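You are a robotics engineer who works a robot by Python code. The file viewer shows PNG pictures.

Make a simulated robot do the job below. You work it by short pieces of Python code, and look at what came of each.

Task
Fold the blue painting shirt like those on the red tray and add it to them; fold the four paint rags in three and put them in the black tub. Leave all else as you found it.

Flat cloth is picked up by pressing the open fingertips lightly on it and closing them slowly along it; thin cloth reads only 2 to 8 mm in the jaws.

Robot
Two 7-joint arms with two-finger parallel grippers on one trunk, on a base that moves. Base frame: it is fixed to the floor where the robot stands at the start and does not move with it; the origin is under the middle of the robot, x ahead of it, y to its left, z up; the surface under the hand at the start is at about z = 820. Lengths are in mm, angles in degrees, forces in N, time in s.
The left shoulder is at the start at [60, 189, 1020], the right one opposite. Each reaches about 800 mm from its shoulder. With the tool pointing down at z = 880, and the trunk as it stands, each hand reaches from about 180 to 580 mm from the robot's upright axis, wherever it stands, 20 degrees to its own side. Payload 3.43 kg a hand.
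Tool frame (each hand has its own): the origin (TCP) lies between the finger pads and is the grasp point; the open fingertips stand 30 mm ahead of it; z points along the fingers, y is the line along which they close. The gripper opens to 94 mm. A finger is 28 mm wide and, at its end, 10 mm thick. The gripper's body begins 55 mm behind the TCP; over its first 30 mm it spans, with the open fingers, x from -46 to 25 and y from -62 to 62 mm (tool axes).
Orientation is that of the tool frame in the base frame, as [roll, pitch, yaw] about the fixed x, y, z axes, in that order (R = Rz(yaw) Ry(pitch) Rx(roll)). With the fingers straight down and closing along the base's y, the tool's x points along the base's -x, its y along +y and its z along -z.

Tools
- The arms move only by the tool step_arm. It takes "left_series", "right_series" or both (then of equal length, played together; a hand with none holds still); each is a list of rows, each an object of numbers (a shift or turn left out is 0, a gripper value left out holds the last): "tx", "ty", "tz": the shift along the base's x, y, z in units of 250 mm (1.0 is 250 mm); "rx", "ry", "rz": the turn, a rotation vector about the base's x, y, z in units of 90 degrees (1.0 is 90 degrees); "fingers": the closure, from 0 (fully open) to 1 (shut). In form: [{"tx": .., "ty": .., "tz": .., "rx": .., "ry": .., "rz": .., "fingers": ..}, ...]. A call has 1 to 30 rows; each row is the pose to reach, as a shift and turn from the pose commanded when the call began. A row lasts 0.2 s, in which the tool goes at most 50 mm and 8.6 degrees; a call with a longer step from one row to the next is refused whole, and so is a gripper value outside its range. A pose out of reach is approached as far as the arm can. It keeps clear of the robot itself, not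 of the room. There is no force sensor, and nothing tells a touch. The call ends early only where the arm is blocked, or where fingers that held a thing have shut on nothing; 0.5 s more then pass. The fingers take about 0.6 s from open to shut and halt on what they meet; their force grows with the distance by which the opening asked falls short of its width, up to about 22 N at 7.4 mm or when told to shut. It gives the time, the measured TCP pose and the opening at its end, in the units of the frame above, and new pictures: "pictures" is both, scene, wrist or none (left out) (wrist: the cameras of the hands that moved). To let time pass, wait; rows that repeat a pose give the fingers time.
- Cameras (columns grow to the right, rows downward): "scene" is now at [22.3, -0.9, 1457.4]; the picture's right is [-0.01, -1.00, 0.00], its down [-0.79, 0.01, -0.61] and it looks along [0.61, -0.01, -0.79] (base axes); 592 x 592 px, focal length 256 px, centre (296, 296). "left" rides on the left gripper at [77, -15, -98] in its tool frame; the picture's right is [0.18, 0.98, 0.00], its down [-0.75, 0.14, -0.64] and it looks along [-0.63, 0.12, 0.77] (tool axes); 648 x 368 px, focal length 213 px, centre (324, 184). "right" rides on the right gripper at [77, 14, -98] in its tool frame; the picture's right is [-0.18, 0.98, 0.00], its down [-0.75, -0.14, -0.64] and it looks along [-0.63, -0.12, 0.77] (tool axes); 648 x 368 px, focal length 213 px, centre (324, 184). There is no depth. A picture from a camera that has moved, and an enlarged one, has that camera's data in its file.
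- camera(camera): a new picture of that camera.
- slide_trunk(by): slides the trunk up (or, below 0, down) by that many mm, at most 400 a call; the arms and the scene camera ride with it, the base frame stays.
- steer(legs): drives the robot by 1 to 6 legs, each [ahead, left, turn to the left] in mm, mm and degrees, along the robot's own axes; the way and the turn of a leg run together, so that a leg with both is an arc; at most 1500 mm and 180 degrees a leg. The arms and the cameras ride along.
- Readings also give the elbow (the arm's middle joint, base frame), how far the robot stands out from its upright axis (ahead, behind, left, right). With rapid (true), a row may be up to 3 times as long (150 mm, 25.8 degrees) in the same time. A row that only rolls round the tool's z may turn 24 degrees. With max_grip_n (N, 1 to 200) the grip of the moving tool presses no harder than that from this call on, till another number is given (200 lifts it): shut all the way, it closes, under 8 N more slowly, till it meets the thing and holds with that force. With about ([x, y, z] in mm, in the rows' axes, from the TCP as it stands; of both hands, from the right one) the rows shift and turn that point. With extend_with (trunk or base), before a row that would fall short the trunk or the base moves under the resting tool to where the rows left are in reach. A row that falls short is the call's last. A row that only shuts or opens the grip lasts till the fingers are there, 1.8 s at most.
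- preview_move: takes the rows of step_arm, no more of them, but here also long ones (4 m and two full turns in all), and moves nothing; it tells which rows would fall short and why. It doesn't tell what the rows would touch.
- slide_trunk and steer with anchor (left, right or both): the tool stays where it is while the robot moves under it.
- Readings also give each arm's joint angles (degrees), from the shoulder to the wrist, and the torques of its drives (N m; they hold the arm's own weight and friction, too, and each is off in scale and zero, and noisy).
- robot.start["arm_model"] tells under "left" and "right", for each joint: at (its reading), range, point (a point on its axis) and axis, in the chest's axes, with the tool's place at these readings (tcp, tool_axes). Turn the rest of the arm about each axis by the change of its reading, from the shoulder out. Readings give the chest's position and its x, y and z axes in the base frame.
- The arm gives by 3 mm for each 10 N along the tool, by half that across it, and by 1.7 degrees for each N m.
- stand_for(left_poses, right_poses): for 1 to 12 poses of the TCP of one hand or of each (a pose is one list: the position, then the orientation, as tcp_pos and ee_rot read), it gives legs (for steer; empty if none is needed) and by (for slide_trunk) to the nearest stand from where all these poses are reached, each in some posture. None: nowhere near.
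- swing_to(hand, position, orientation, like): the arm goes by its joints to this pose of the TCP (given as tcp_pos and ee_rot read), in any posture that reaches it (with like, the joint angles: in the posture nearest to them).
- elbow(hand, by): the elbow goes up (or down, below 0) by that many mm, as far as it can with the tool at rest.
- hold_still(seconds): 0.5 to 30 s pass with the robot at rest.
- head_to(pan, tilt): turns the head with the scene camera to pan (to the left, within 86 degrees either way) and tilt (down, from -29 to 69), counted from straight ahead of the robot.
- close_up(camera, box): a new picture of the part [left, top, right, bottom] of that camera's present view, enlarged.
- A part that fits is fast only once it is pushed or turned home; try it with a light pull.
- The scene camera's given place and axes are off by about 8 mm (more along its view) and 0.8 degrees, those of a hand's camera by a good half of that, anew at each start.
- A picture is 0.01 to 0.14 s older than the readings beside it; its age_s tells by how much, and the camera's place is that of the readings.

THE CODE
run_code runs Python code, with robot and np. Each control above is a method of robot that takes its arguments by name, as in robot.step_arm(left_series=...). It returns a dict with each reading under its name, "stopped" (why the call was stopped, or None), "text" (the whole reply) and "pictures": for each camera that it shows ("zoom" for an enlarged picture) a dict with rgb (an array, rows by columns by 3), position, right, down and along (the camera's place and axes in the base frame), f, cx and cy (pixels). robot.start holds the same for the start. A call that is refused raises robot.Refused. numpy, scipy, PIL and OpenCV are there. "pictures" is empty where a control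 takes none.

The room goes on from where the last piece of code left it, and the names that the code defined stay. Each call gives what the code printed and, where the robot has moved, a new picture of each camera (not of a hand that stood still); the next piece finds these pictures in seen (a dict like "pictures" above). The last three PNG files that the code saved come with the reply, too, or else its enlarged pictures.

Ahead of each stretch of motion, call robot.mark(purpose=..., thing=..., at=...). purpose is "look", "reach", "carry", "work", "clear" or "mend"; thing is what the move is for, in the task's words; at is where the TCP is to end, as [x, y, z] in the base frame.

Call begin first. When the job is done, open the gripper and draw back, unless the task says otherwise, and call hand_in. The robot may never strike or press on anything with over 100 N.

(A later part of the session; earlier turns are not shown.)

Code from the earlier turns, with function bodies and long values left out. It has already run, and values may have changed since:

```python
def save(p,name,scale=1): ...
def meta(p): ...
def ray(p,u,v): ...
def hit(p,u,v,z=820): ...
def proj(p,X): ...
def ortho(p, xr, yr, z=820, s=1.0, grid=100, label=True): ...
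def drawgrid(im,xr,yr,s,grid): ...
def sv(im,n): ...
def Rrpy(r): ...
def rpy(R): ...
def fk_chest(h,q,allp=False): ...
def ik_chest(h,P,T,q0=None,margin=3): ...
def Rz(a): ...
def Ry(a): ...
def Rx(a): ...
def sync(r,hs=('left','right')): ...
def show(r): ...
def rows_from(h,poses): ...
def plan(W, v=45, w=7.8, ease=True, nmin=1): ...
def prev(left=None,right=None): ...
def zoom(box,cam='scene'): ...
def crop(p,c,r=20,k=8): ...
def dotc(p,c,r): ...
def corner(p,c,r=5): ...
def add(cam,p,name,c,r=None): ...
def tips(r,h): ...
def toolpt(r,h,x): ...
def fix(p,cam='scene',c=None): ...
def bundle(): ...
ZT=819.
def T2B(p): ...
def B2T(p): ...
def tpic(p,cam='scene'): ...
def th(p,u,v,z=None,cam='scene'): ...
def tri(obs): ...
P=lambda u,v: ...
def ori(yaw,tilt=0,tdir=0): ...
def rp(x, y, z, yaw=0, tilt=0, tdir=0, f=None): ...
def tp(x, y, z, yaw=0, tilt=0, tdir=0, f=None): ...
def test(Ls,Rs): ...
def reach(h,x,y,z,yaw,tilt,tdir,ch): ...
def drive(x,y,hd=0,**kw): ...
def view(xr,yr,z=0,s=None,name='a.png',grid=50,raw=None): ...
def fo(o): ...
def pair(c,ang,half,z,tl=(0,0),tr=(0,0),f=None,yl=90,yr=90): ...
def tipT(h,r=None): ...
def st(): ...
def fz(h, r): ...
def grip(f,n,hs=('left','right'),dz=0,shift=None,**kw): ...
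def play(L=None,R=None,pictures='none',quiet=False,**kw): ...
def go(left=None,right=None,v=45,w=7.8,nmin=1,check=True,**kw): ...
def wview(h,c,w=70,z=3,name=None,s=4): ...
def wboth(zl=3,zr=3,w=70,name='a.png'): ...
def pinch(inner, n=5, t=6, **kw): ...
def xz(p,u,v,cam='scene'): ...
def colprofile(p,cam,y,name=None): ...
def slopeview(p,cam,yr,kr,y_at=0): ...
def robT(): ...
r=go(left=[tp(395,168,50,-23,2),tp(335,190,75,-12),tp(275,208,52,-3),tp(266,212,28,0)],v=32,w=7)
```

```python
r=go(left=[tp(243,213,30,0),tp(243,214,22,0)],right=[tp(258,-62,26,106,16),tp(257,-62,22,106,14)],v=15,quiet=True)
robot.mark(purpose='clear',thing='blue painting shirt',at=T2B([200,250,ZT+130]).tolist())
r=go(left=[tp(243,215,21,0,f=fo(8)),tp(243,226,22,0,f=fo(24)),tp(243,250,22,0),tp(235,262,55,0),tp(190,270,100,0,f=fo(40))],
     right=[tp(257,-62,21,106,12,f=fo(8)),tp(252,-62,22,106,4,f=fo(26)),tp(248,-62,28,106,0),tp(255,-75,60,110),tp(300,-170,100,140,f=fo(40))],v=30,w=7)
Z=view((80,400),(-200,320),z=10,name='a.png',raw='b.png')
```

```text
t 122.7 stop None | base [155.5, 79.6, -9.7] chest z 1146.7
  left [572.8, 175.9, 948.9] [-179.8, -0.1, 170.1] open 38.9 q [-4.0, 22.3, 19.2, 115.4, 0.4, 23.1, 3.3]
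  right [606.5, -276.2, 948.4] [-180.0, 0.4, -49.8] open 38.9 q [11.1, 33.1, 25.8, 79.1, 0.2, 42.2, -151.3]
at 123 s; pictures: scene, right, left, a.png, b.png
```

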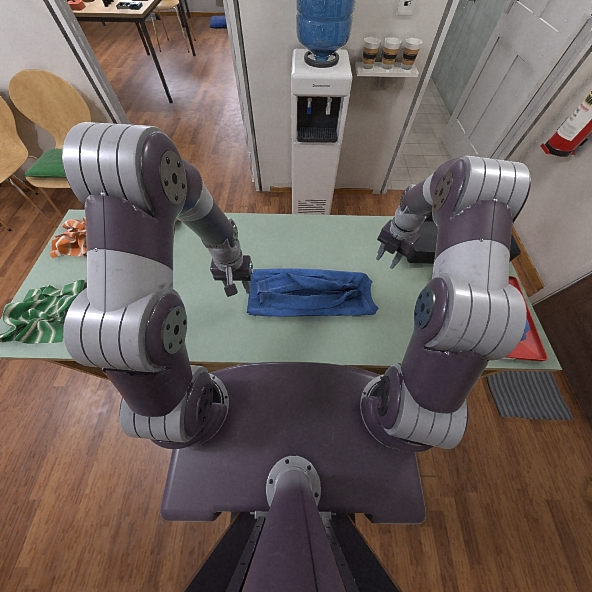

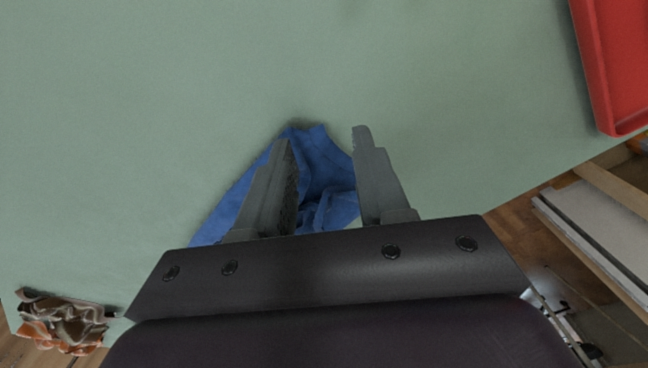

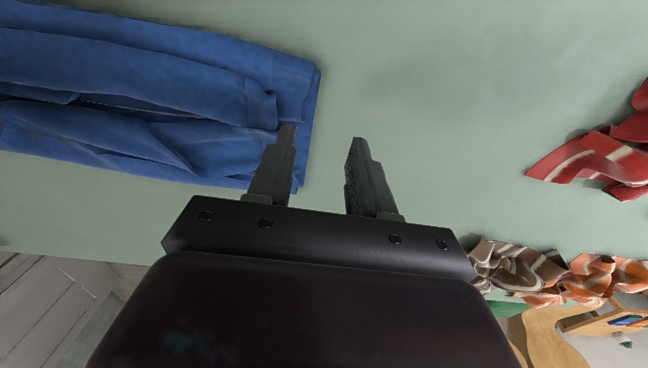

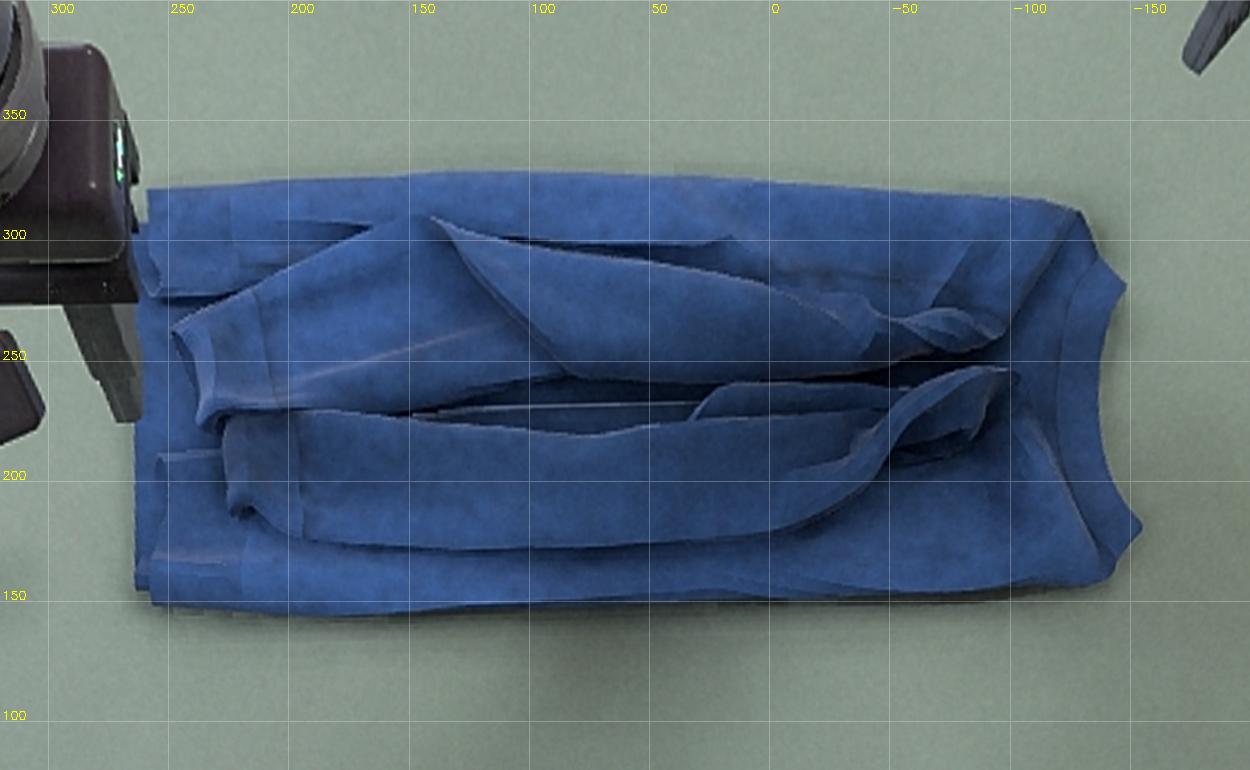

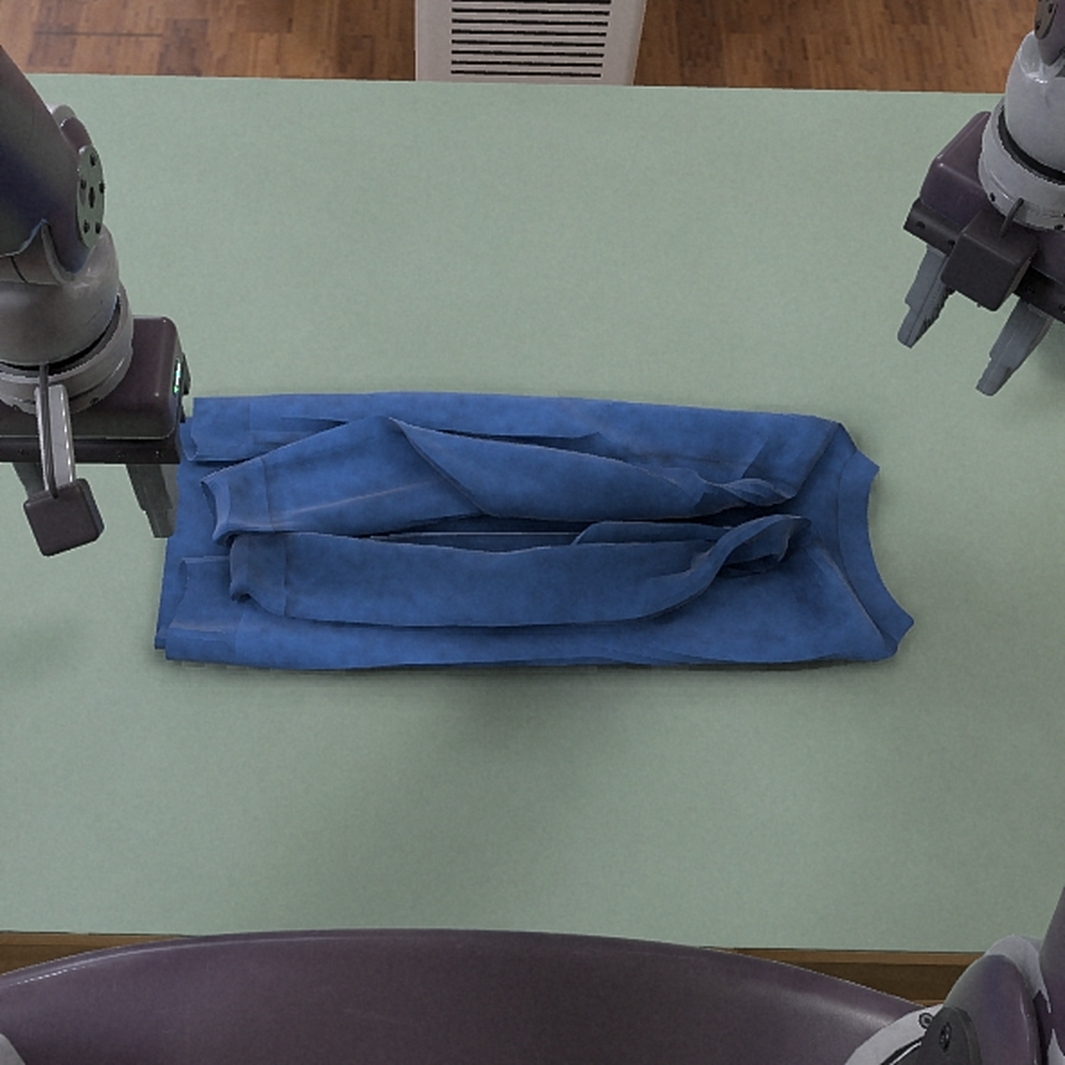

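```python
def short(t): return 'OK' if 'every row' in t else ' | '.join(l.split(';')[0][:95]+';'+l.split(';')[1][:32] for l in t.split('\n') if ';' in l)
def tt(Ls,Rs):
    n=max(len(Ls),len(Rs)); Ls=Ls+[Ls[-1]]*(n-len(Ls)); Rs=Rs+[Rs[-1]]*(n-len(Rs))
    return short(prev([tp(*a) for a in Ls],[tp(*a) for a in Rs]))
yr=robT()[1]
for y0 in (-230,-150,-80):
    for t in (0,10,20):
        for yw in (150,170):
            y=yr+y0
            print(y0,t,yw,tt([(172,y+200,80,0,t),(172,y+100,60,0,t),(172,y,5,0,t)],[(300,y,60,yw),(300,y,5,yw)]))
for y0 in (100,140,180):
    for t in (0,10):
        y=yr+y0
        print('end',y0,t,tt([(172,y+100,80,0,t),(172,y+100,60,0,t),(172,y,5,0,t)],[(300,y-150,60,160),(300,y,5,180)]))
```

```text
-230 0 150 OK
-230 0 170 OK
-230 10 150 OK
-230 10 170 OK
-230 20 150 OK
-230 20 170 OK
-150 0 150 OK
-150 0 170 OK
-150 10 150 OK
-150 10 170 OK
-150 20 150 OK
-150 20 170 OK
-80 0 150 OK
-80 0 170 OK
-80 10 150 OK
-80 10 170 OK
-80 20 150 OK
-80 20 170 OK
end 100 0 OK
end 100 10 OK
end 140 0 OK
end 140 10 OK
end 180 0 right hand would fall short: row 2, 3 (row 2: joint 6 at its end (1 is at the shoulder); short by 21.0 mm and 3.0 degree
end 180 10 right hand would fall short: row 2, 3 (row 2: joint 6 at its end (1 is at the shoulder); short by 21.0 mm and 3.0 degree
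at 123 s; pictures: scene
```

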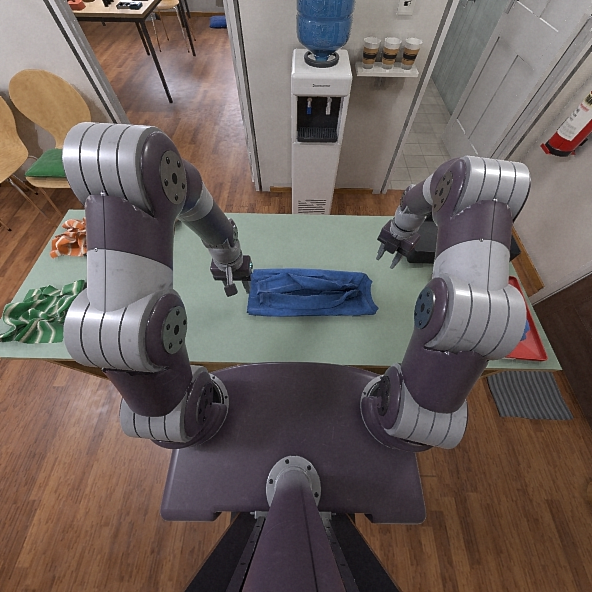

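```python
robot.mark(purpose='reach',thing='blue painting shirt',at=T2B([172,-138,ZT+35]).tolist())
r=go(left=[tp(170,60,95,0,f=fo(47)),tp(171,-110,70,0),tp(172,-138,22,0)],right=[tp(305,-160,85,152,f=fo(49)),tp(299,-134,55,165),tp(298,-129,22,166)]); st()
wboth(6,6)
```

```text
t 126.0 stop None | base [155.5, 79.6, -9.7] chest z 1146.8
  left [486.4, -223.7, 870.2] [179.9, 0.1, 170.3] open 44.9 q [-54.2, 65.7, 5.4, 60.7, -0.2, 48.1, 54.4]
  right [612.1, -236.1, 870.9] [-179.8, 0.2, -24.0] open 49.8 q [5.9, 40.8, 29.8, 77.0, 0.3, 32.5, -171.8]
left tip [ 173.3 -138.4   21.2] cmd [ 172. -138.   22.] open 44.9 tq [0.55, -17.69, -10.11, -4.47, 0.08, -0.05, -0.12]
right tip [ 299.2 -129.4   21.9] cmd [ 298. -129.   22.] open 49.8 tq [-0.02, -14.02, -8.55, -3.68, 0.07, 0.09, -0.02]
at 126 s; pictures: scene, right, left, a.png
```

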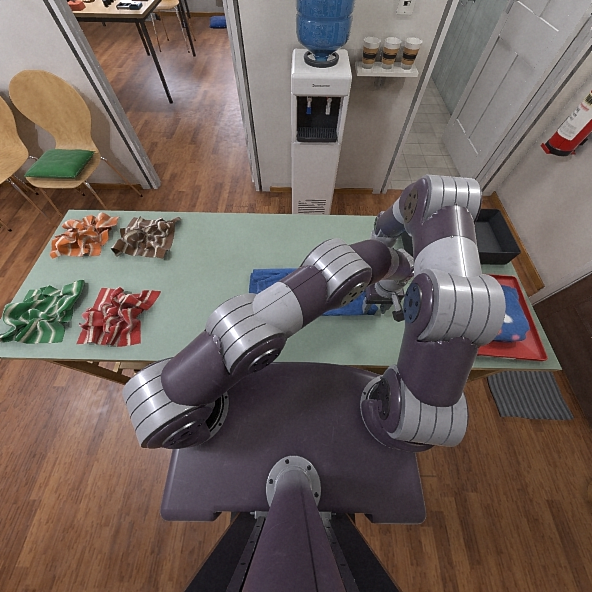

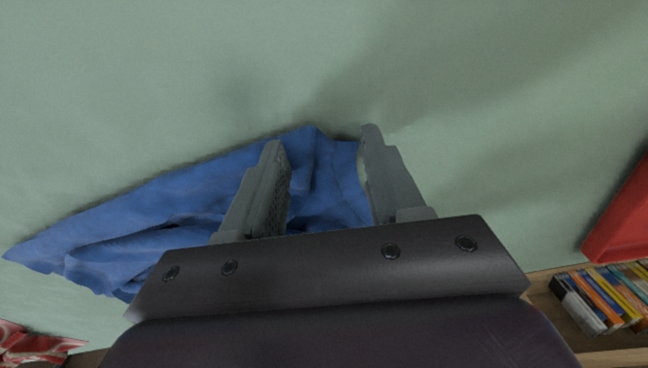

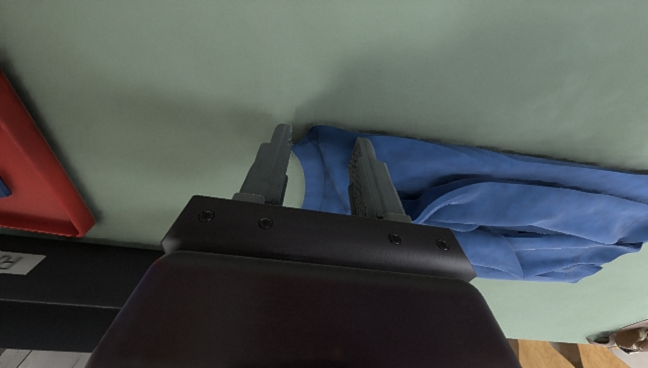

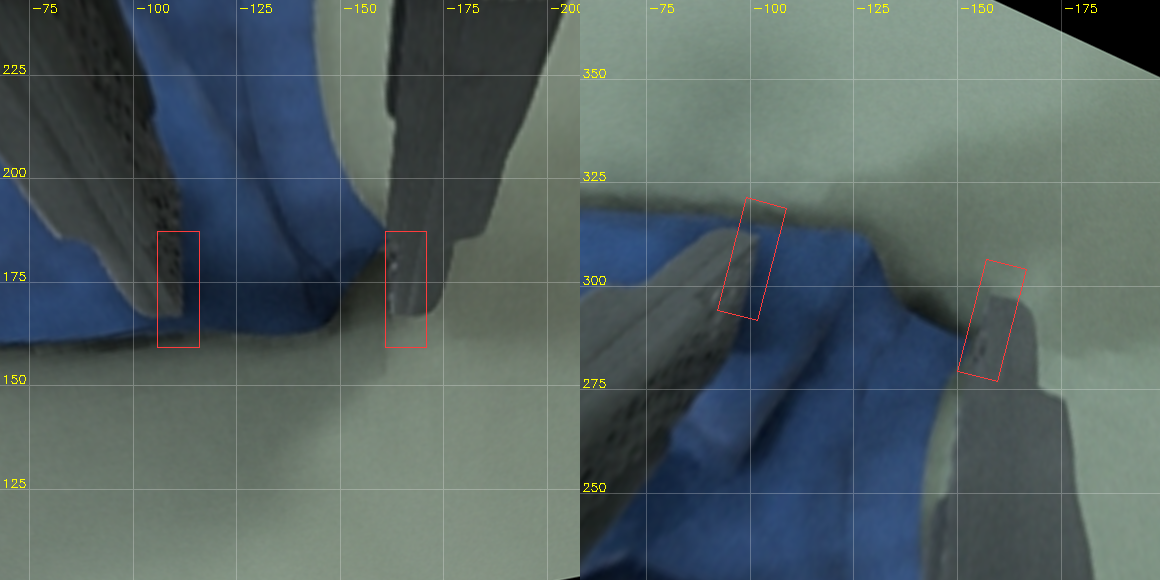

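```python
robot.mark(purpose='work',thing='blue painting shirt',at=T2B([170,203,ZT+62]).tolist())
r=go(left=[tp(173,-143,3,0)],right=[tp(295,-132,3,166)],v=12,quiet=True); st()
r=pinch({'left':(0,1),'right':(0,1)},n=4,t=8); st()
save(robot.camera(camera='left')['pictures']['left'],'b.png'); save(robot.camera(camera='right')['pictures']['right'],'c.png')
assert r['left_opening']>2 and r['right_opening']>2
arc=[(-95,62),(-20,122),(55,140),(125,118),(178,70),(196,40)]
L=[tp(174-2*i/5,y-3,z,0,0 if i<3 else 4*(i-2),-90) for i,(y,z) in enumerate(arc)]
R=[tp(300+1*i/5,y+5,z,min(168+4*i,180),0 if i<3 else 3*(i-2),-90) for i,(y,z) in enumerate(arc)]
r=go(left=L,right=R,v=30,w=6); st()
Z=view((80,400),(-50,320),z=15,name=None,raw='a.png')
```

```text
left tip [ 174.6 -142.6    6.9] cmd [ 173. -143.    3.] open 45.5 tq [-0.88, -13.73, -7.48, -3.37, 0.37, -0.87, -0.08]
right tip [ 297.2 -130.7    6.8] cmd [ 295. -132.    3.] open 49.8 tq [0.57, -9.73, -5.06, -1.47, -0.08, 0.35, -0.12]
t 132.8 stop None | base [155.5, 79.6, -9.7] chest z 1147.0
  left [489.9, -212.2, 856.4] [-179.7, 0.4, 170.3] open 2.6 q [-53.2, 65.1, 7.2, 62.7, -0.2, 44.4, 53.4]
  right [617.3, -220.3, 856.6] [179.9, 0.0, -23.8] open 3.0 q [3.5, 43.4, 30.0, 75.2, -0.4, 31.5, -169.1]
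left tip [ 175.  -126.7    7.4] cmd [ 173.  -124.2    3. ] open 2.6 tq [1.34, -13.0, -6.02, -1.59, -0.24, 0.44, -0.07]
right tip [ 301.7 -113.1    7.6] cmd [ 300.1 -111.7    3. ] open 3.0 tq [-0.91, -9.9, -4.88, -1.58, 0.37, -0.04, 0.01]
Traceback (most recent call last):
  File "code47", line 10, in <module>
    r=go(left=L,right=R,v=30,w=6); st()
  File "code24", line 31, in go
    if 'every row is in reach' not in t: raise RuntimeError('preview: n=%d '%n+t)
                                         ^^^^^^^^^^^^^^^^^^^^^^^^^^^^^^^^^^^^^^^^
RuntimeError: preview: n=16 right hand would fall short: row 15, 16 (row 15: joint 6 at its end (1 is at the shoulder); short by 13.0 mm and 1.0 degrees; the last pose is in reach with the trunk moved by 150.0 mm; with extend_with the robot looks for a place from which the rows are in reach)
at 133 s; pictures: scene, right, left, b.png, c.png
```

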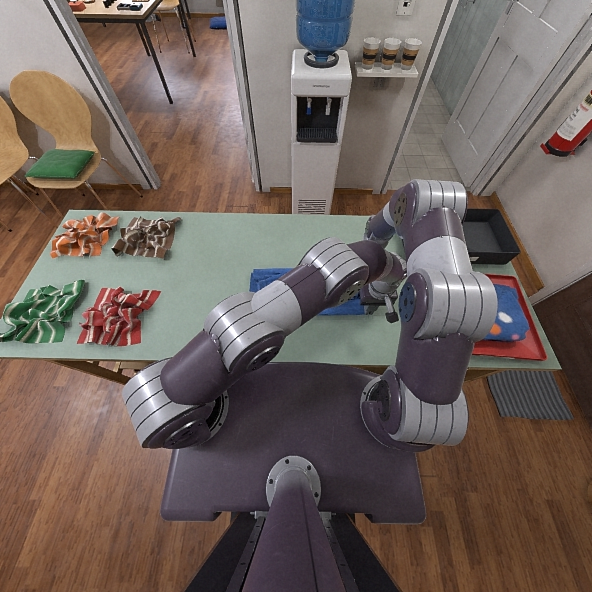

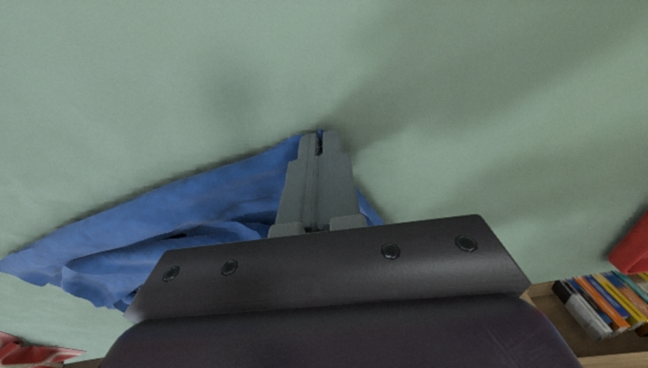

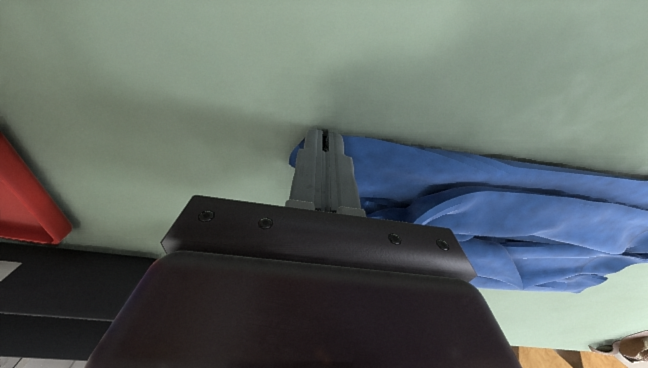

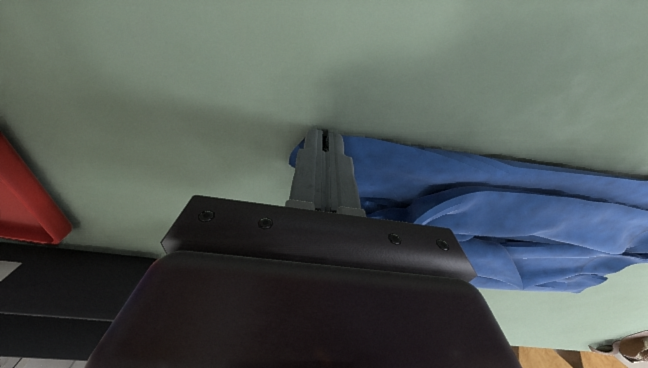

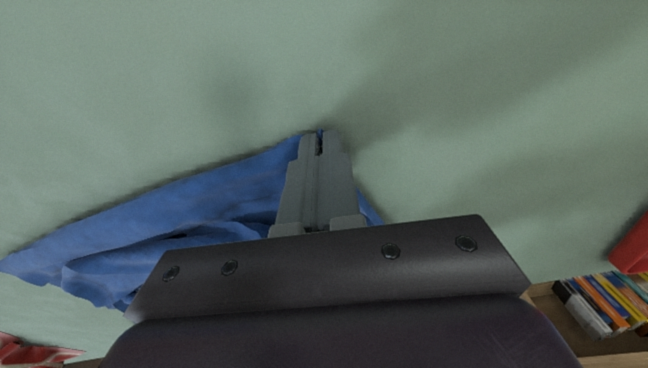

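```python
save(zoom([265,100,405,180],'left'),'a.png',1.6); save(zoom([255,100,395,230],'right'),'b.png',1.6)
save(zoom([350,260,420,330]),'c.png',1.5)
```

```text
at 133 s; pictures: a.png, b.png, c.png
```

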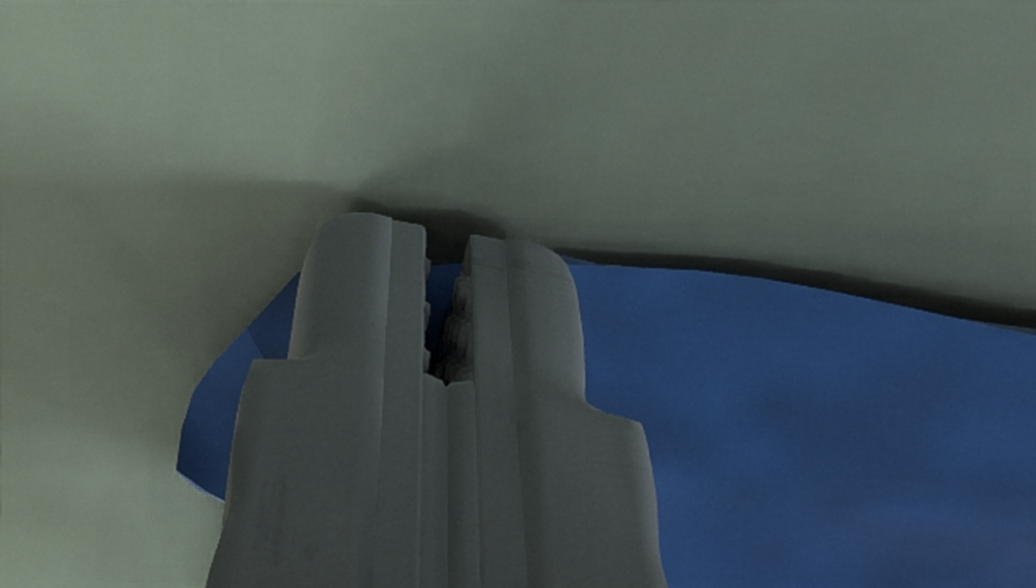

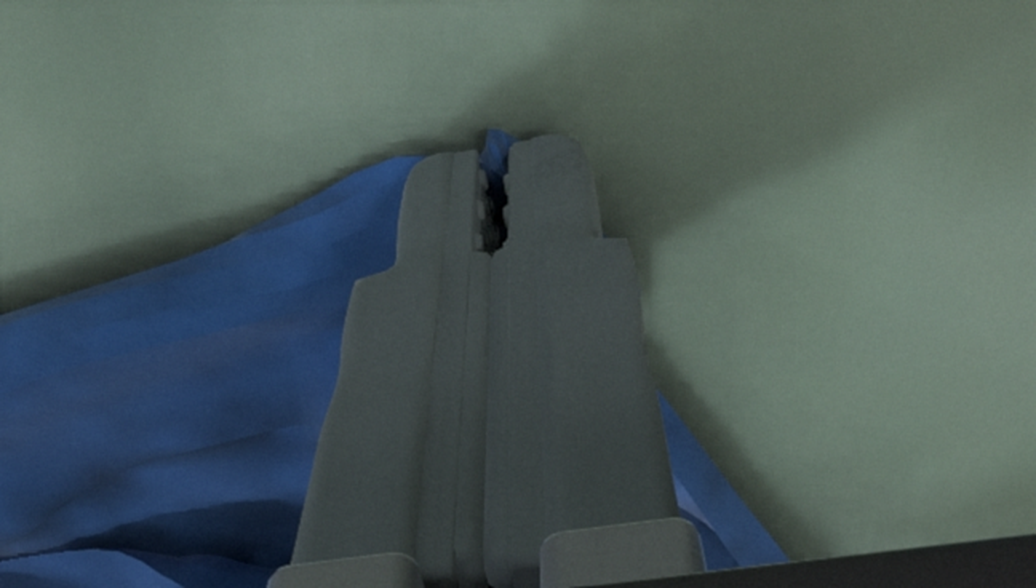

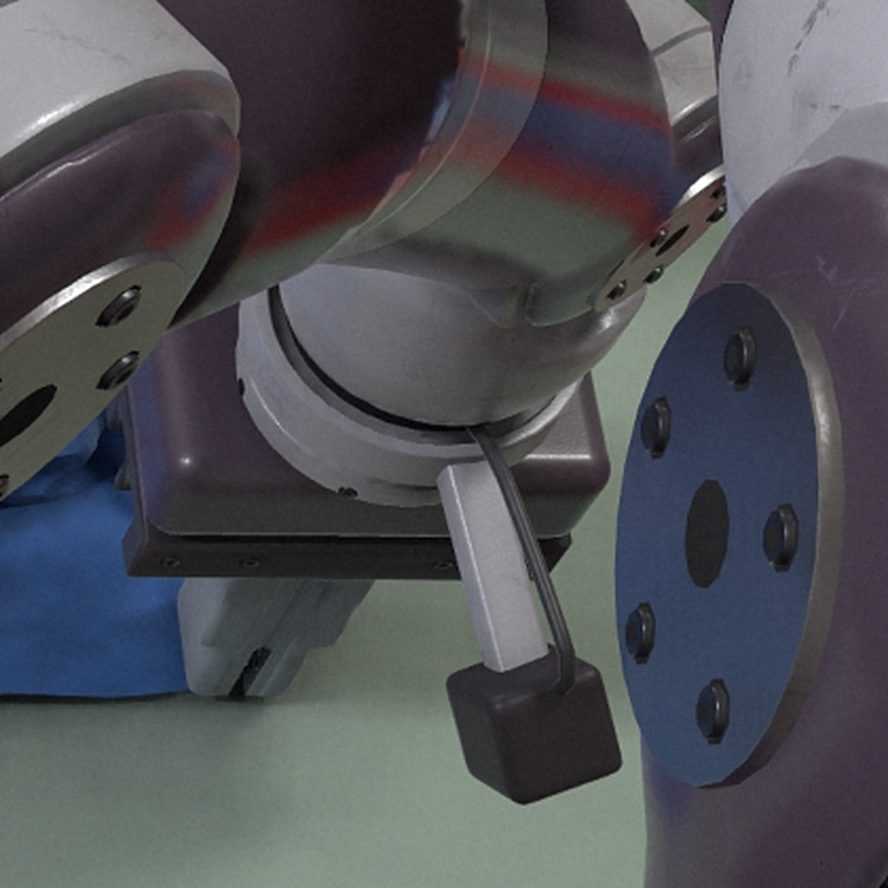

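```python
r=go(left=[tp(174,-122,22,0),tp(174,-100,60,0)],right=[tp(300,-110,22,166),tp(300,-90,60,168)],v=20); st()
save(zoom([200,20,480,220],'left'),'a.png',1.6); save(zoom([180,20,460,220],'right'),'b.png',1.6)
save(zoom([330,250,420,340]),'c.png',1.5)
```

```text
t 134.3 stop None | base [155.5, 79.6, -9.7] chest z 1146.9
  left [495.5, -186.6, 908.6] [179.9, 0.2, 170.3] open 2.3 q [-51.5, 54.1, 8.9, 71.9, -0.3, 44.9, 51.7]
  right [620.2, -197.6, 908.7] [-180.0, 0.0, -22.0] open 2.3 q [0.6, 35.7, 28.7, 79.6, -0.1, 35.9, -168.3]
left tip [ 176.1 -100.3   59.6] cmd [ 174. -100.   60.] open 2.3 tq [-0.16, -17.59, -9.44, -3.85, 0.0, -0.12, -0.04]
right tip [300.8 -90.2  59.7] cmd [300. -90.  60.] open 2.3 tq [0.6, -13.86, -8.78, -3.85, 0.1, -0.04, -0.07]
at 134 s; pictures: scene, right, left, a.png, b.png, c.png
```

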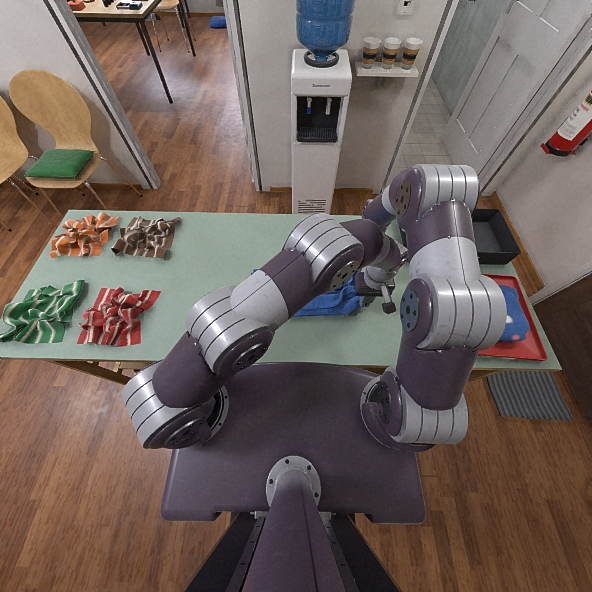

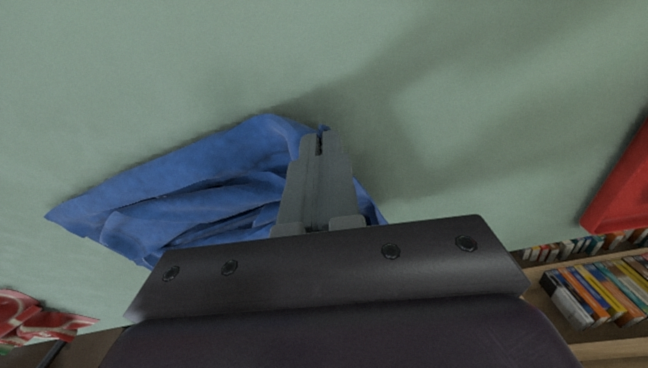

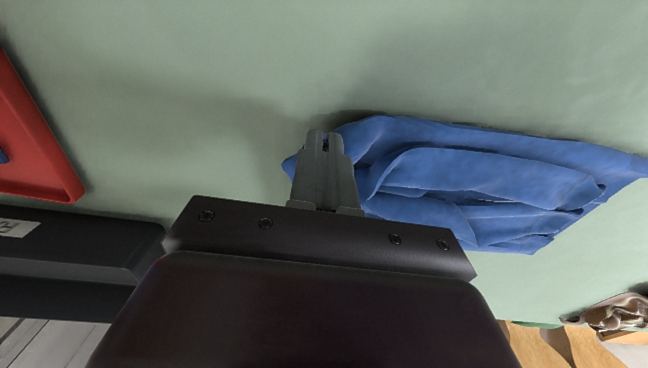

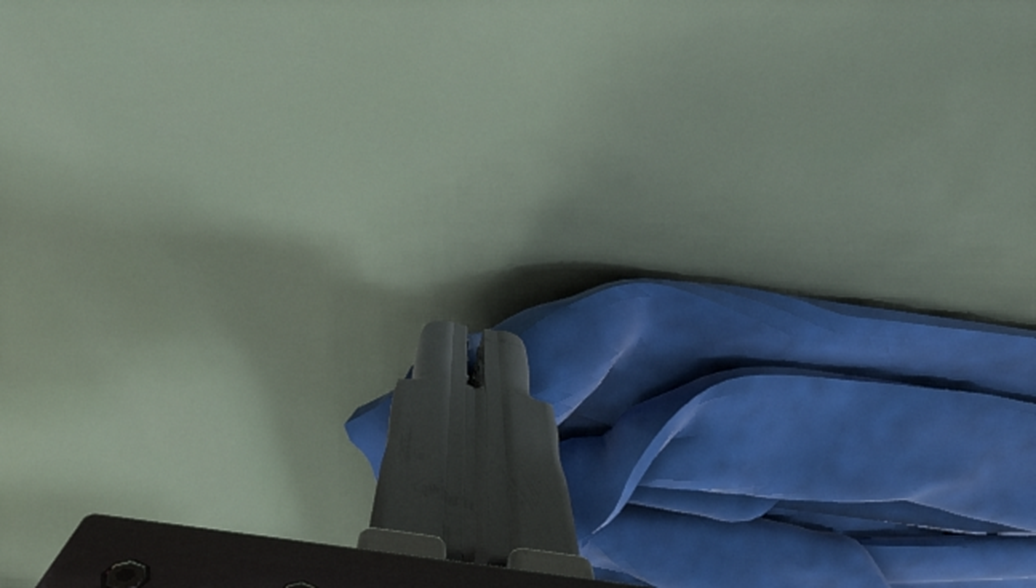

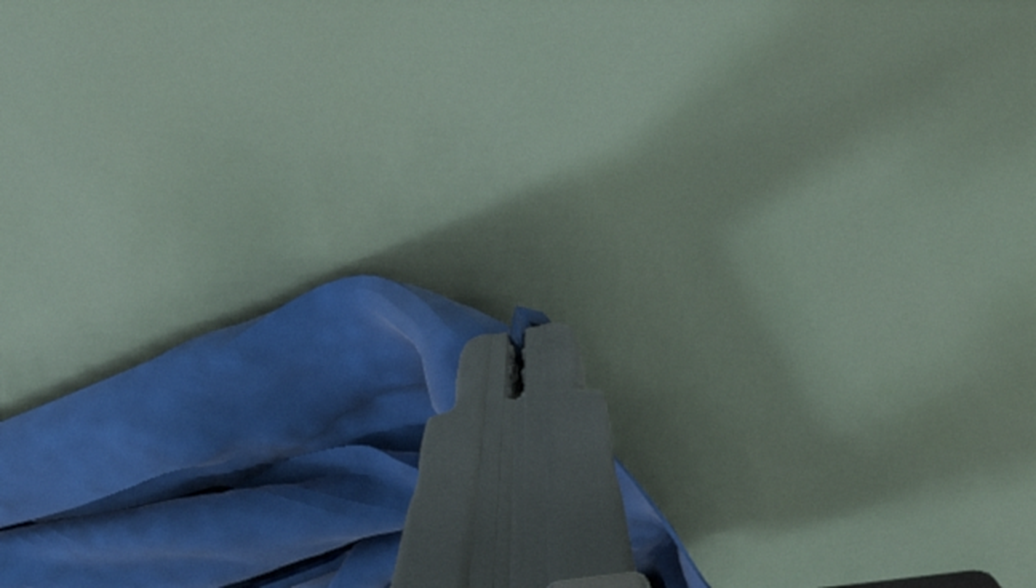

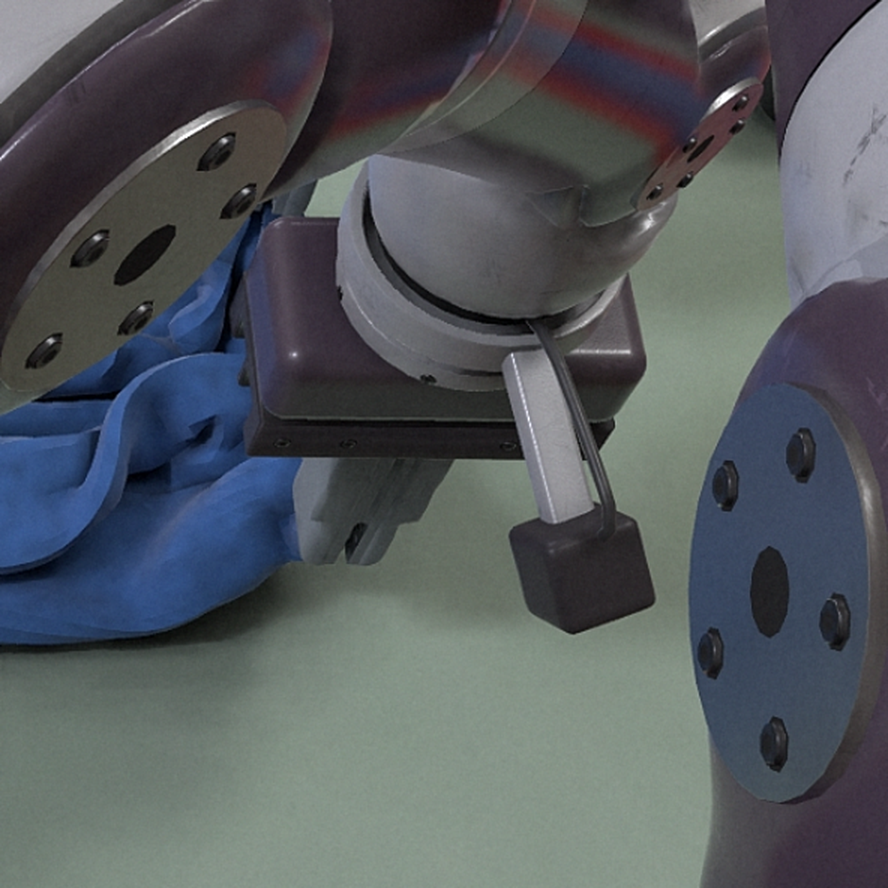

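```python
arc=[(-25,120),(55,140),(125,118),(178,72),(198,42)]
L=[tp(174-2*i/4,y-5,z,0,[0,0,3,8,12][i],-90) for i,(y,z) in enumerate(arc)]
R=[tp(301,y+5,z,min(172+4*i,180),[0,0,1,2,3][i],-90) for i,(y,z) in enumerate(arc)]
r=go(left=L,right=R,v=28,w=6); st()
save(zoom([225,235,345,355]),'a.png',1.6)
```

```text
t 138.3 stop None | base [155.5, 79.6, -9.7] chest z 1146.9
  left [542.8, 109.1, 889.9] [-168.3, -0.1, 170.1] open 2.3 q [-9.8, 20.0, 41.0, 103.6, 41.2, 17.7, -30.1]
  right [670.8, 93.5, 891.1] [177.0, 0.2, -9.7] open 2.3 q [-34.3, 58.8, 16.1, 53.4, -3.0, 53.5, -143.9]
left tip [172.7 193.   41.5] cmd [172. 193.  42.] open 2.3 tq [0.67, -10.48, -7.51, -2.16, 0.03, 0.2, -0.05]
right tip [301.4 203.7  42.1] cmd [301. 203.  42.] open 2.3 tq [0.24, -17.24, -9.61, -4.67, 0.01, -0.11, -0.08]
at 138 s; pictures: scene, right, left, a.png
```

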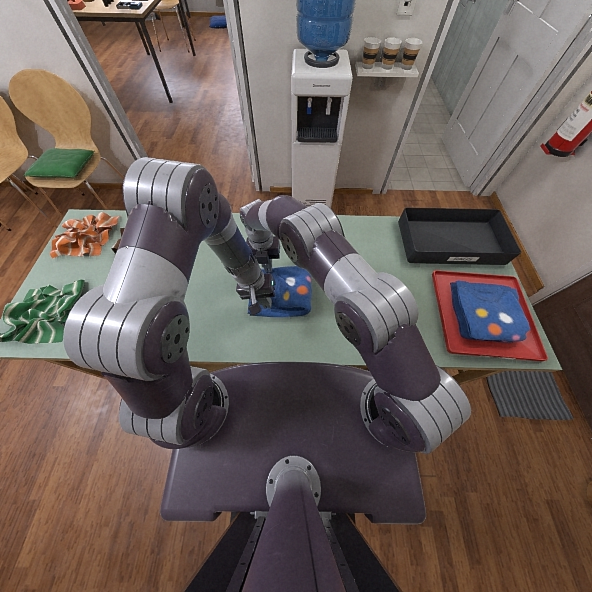

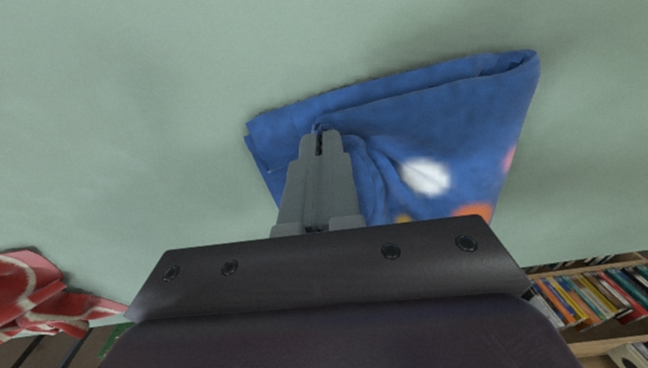

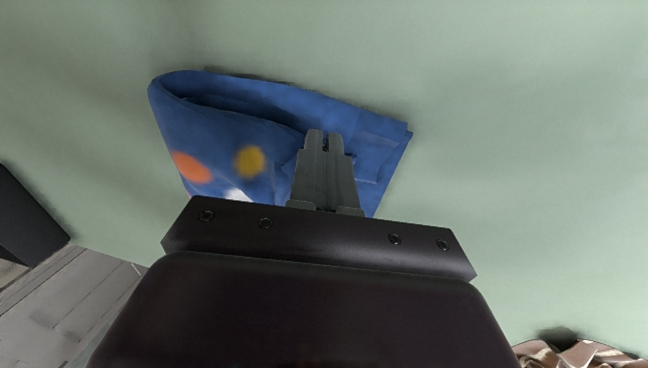

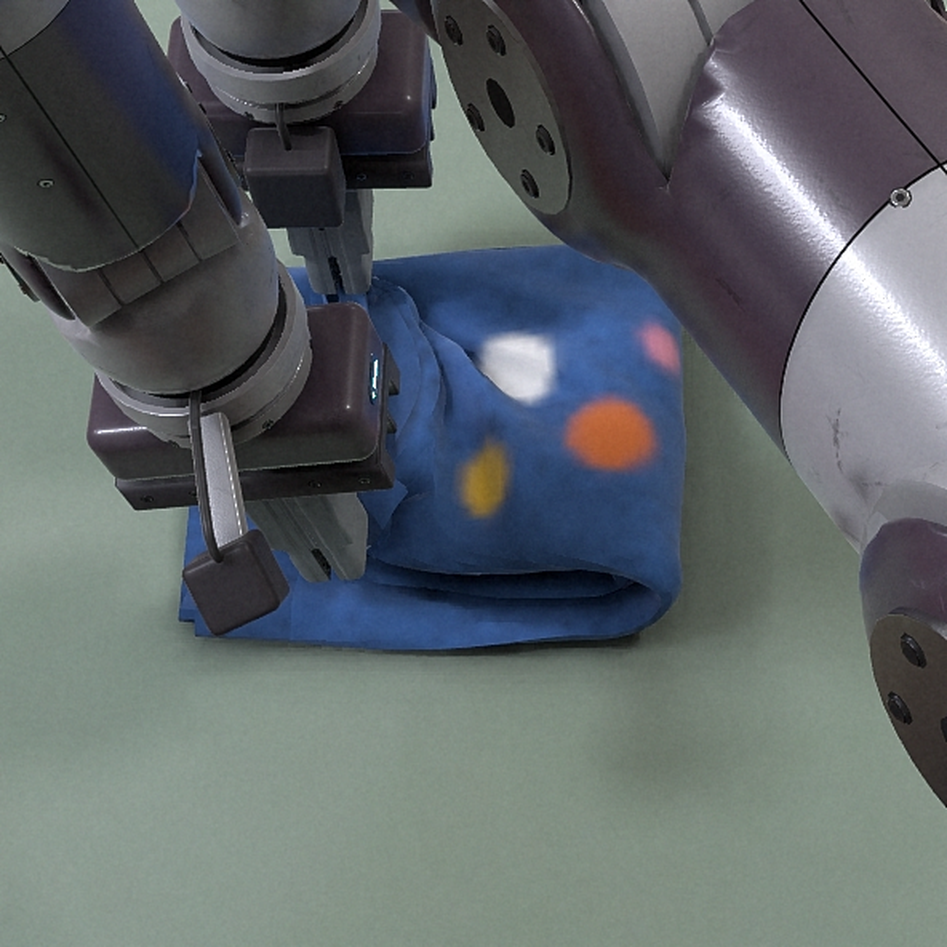

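```python
st()
Z=view((100,380),(-20,320),z=25,name='a.png')
save(zoom([130,40,430,230],'left'),'b.png',1.7); save(zoom([230,30,560,230],'right'),'c.png',1.7)
```

```text
left tip [172.7 193.   41.5] cmd [172. 193.  42.] open 2.3 tq [0.67, -10.48, -7.51, -2.16, 0.03, 0.2, -0.05]
right tip [301.4 203.7  42.1] cmd [301. 203.  42.] open 2.3 tq [0.24, -17.24, -9.61, -4.67, 0.01, -0.11, -0.08]
at 138 s; pictures: a.png, b.png, c.png
```

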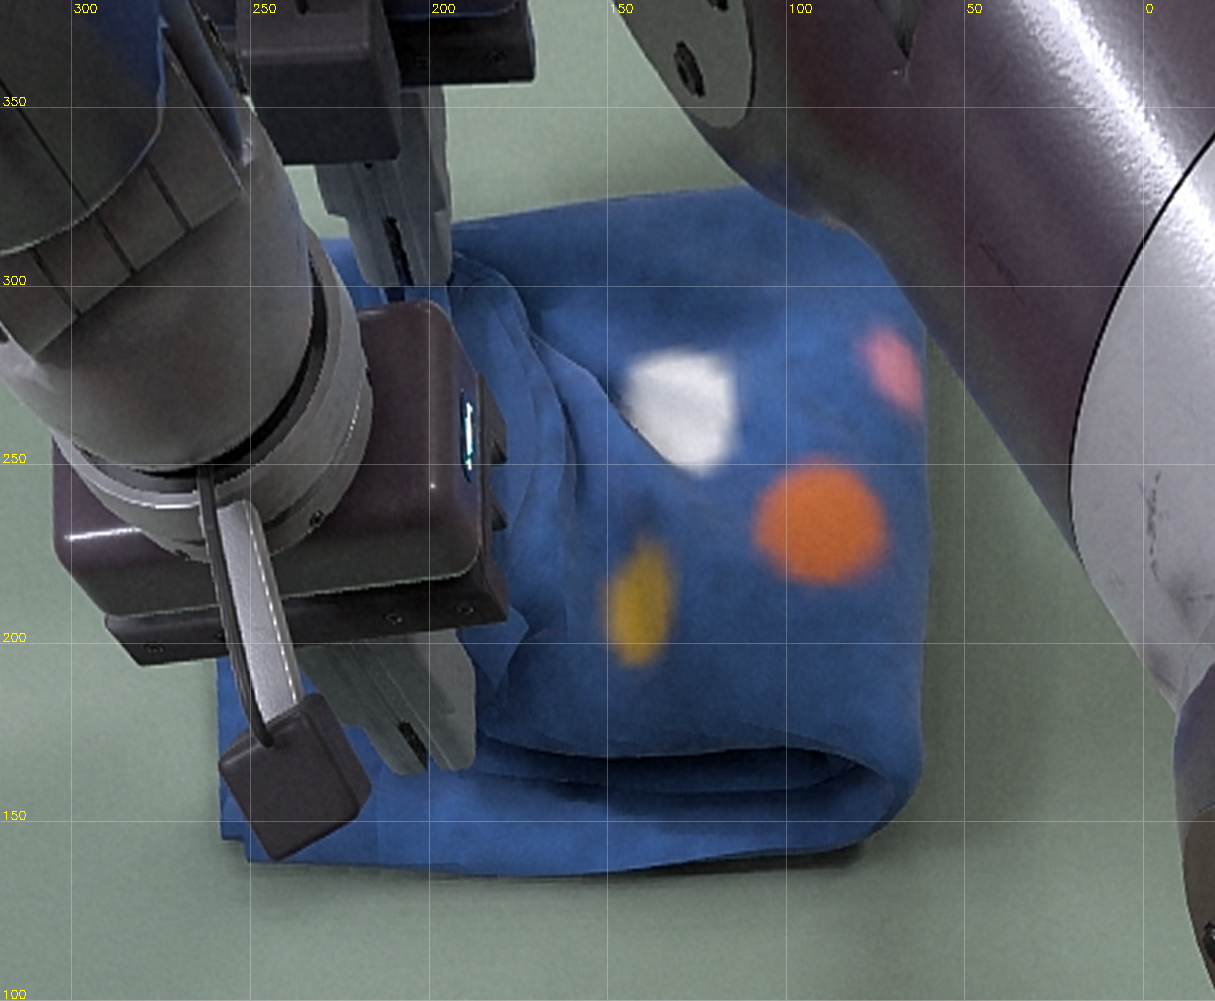

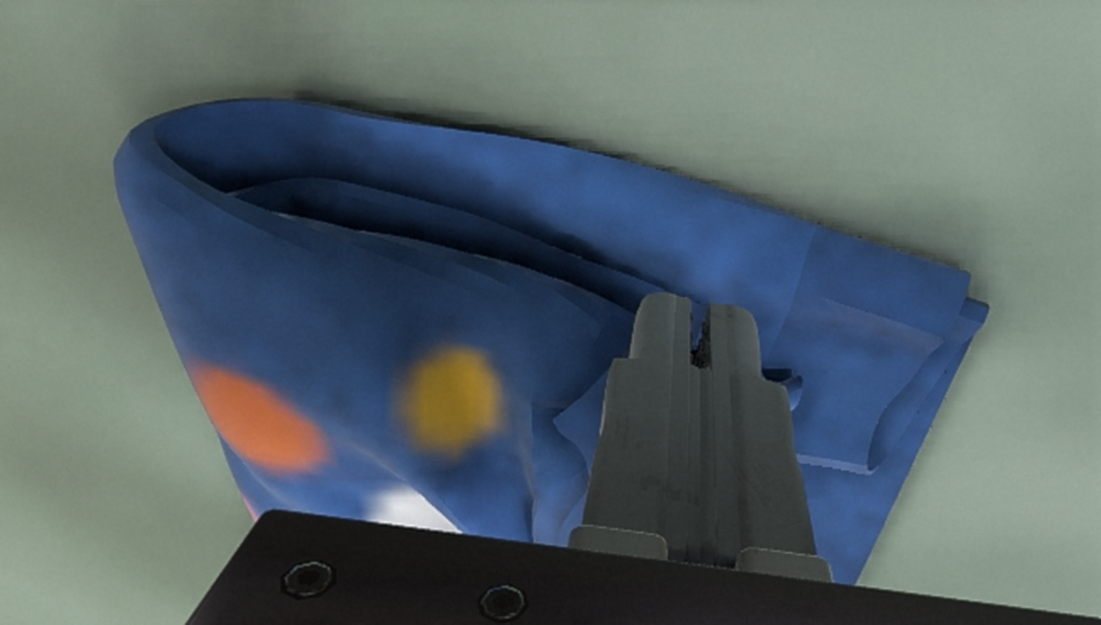

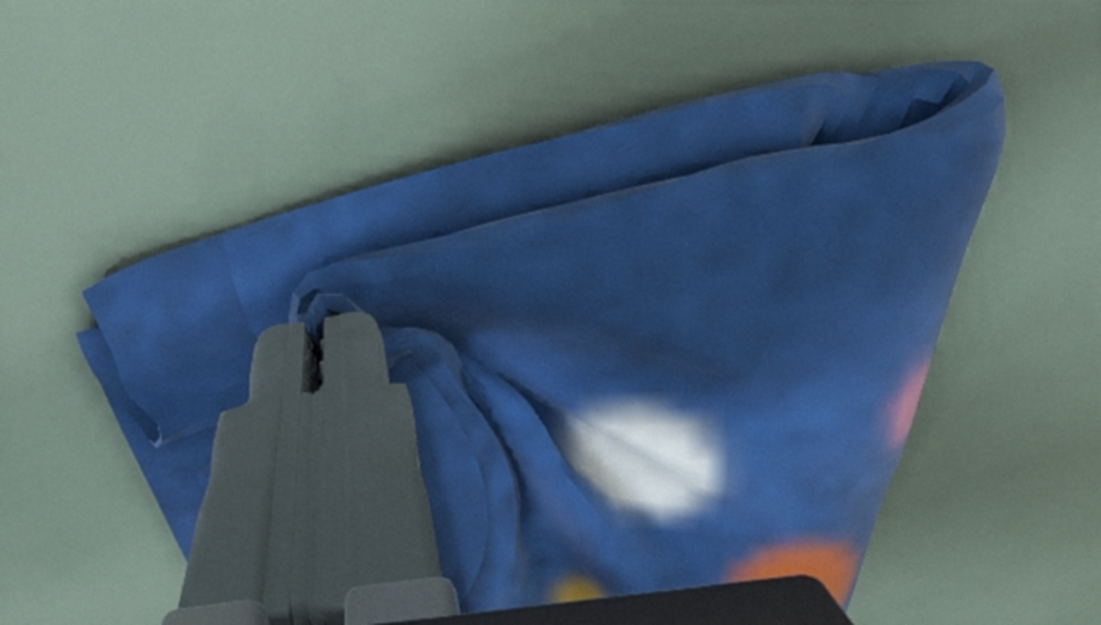

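```python
r=go(left=[tp(170,203,30,0,10,-90)],right=[tp(302,212,30,180,0)],v=12,quiet=True)
robot.mark(purpose='clear',thing='blue painting shirt',at=T2B([160,330,ZT+130]).tolist())
r=go(left=[tp(170,207,30,0,8,-90,f=fo(9)),tp(170,220,31,0,5,-90,f=fo(26)),tp(170,245,50,0,0),tp(165,300,95,0,f=fo(50)),tp(160,335,100,0)],
     right=[tp(302,216,30,180,0,f=fo(9)),tp(302,228,31,180,3,90,f=fo(26)),tp(302,248,52,180,8,90),tp(305,215,110,180,6,90,f=fo(50)),tp(330,120,130,176,0)],v=30,w=7); st()
Z=view((100,380),(-20,320),z=20,name='a.png')
```

```text
t 141.6 stop None | base [155.5, 79.6, -9.7] chest z 1149.4
  left [554.2, 244.6, 949.1] [179.9, 0.1, 170.0] open 50.5 q [7.7, 17.4, 23.4, 119.7, -0.2, 19.2, -7.7]
  right [685.2, 5.0, 978.7] [-179.9, 0.0, -13.6] open 50.5 q [-23.5, 46.4, 12.2, 66.5, 0.1, 54.7, -152.6]
left tip [161.2 334.6 100.1] cmd [160. 335. 100.] open 50.5 tq [-0.03, -10.44, -6.96, -2.11, -0.04, -0.11, -0.04]
right tip [330.7 120.5 129.7] cmd [330. 120. 130.] open 50.5 tq [0.31, -16.0, -9.66, -4.72, -0.02, 0.06, -0.03]
at 142 s; pictures: scene, right, left, a.png
```

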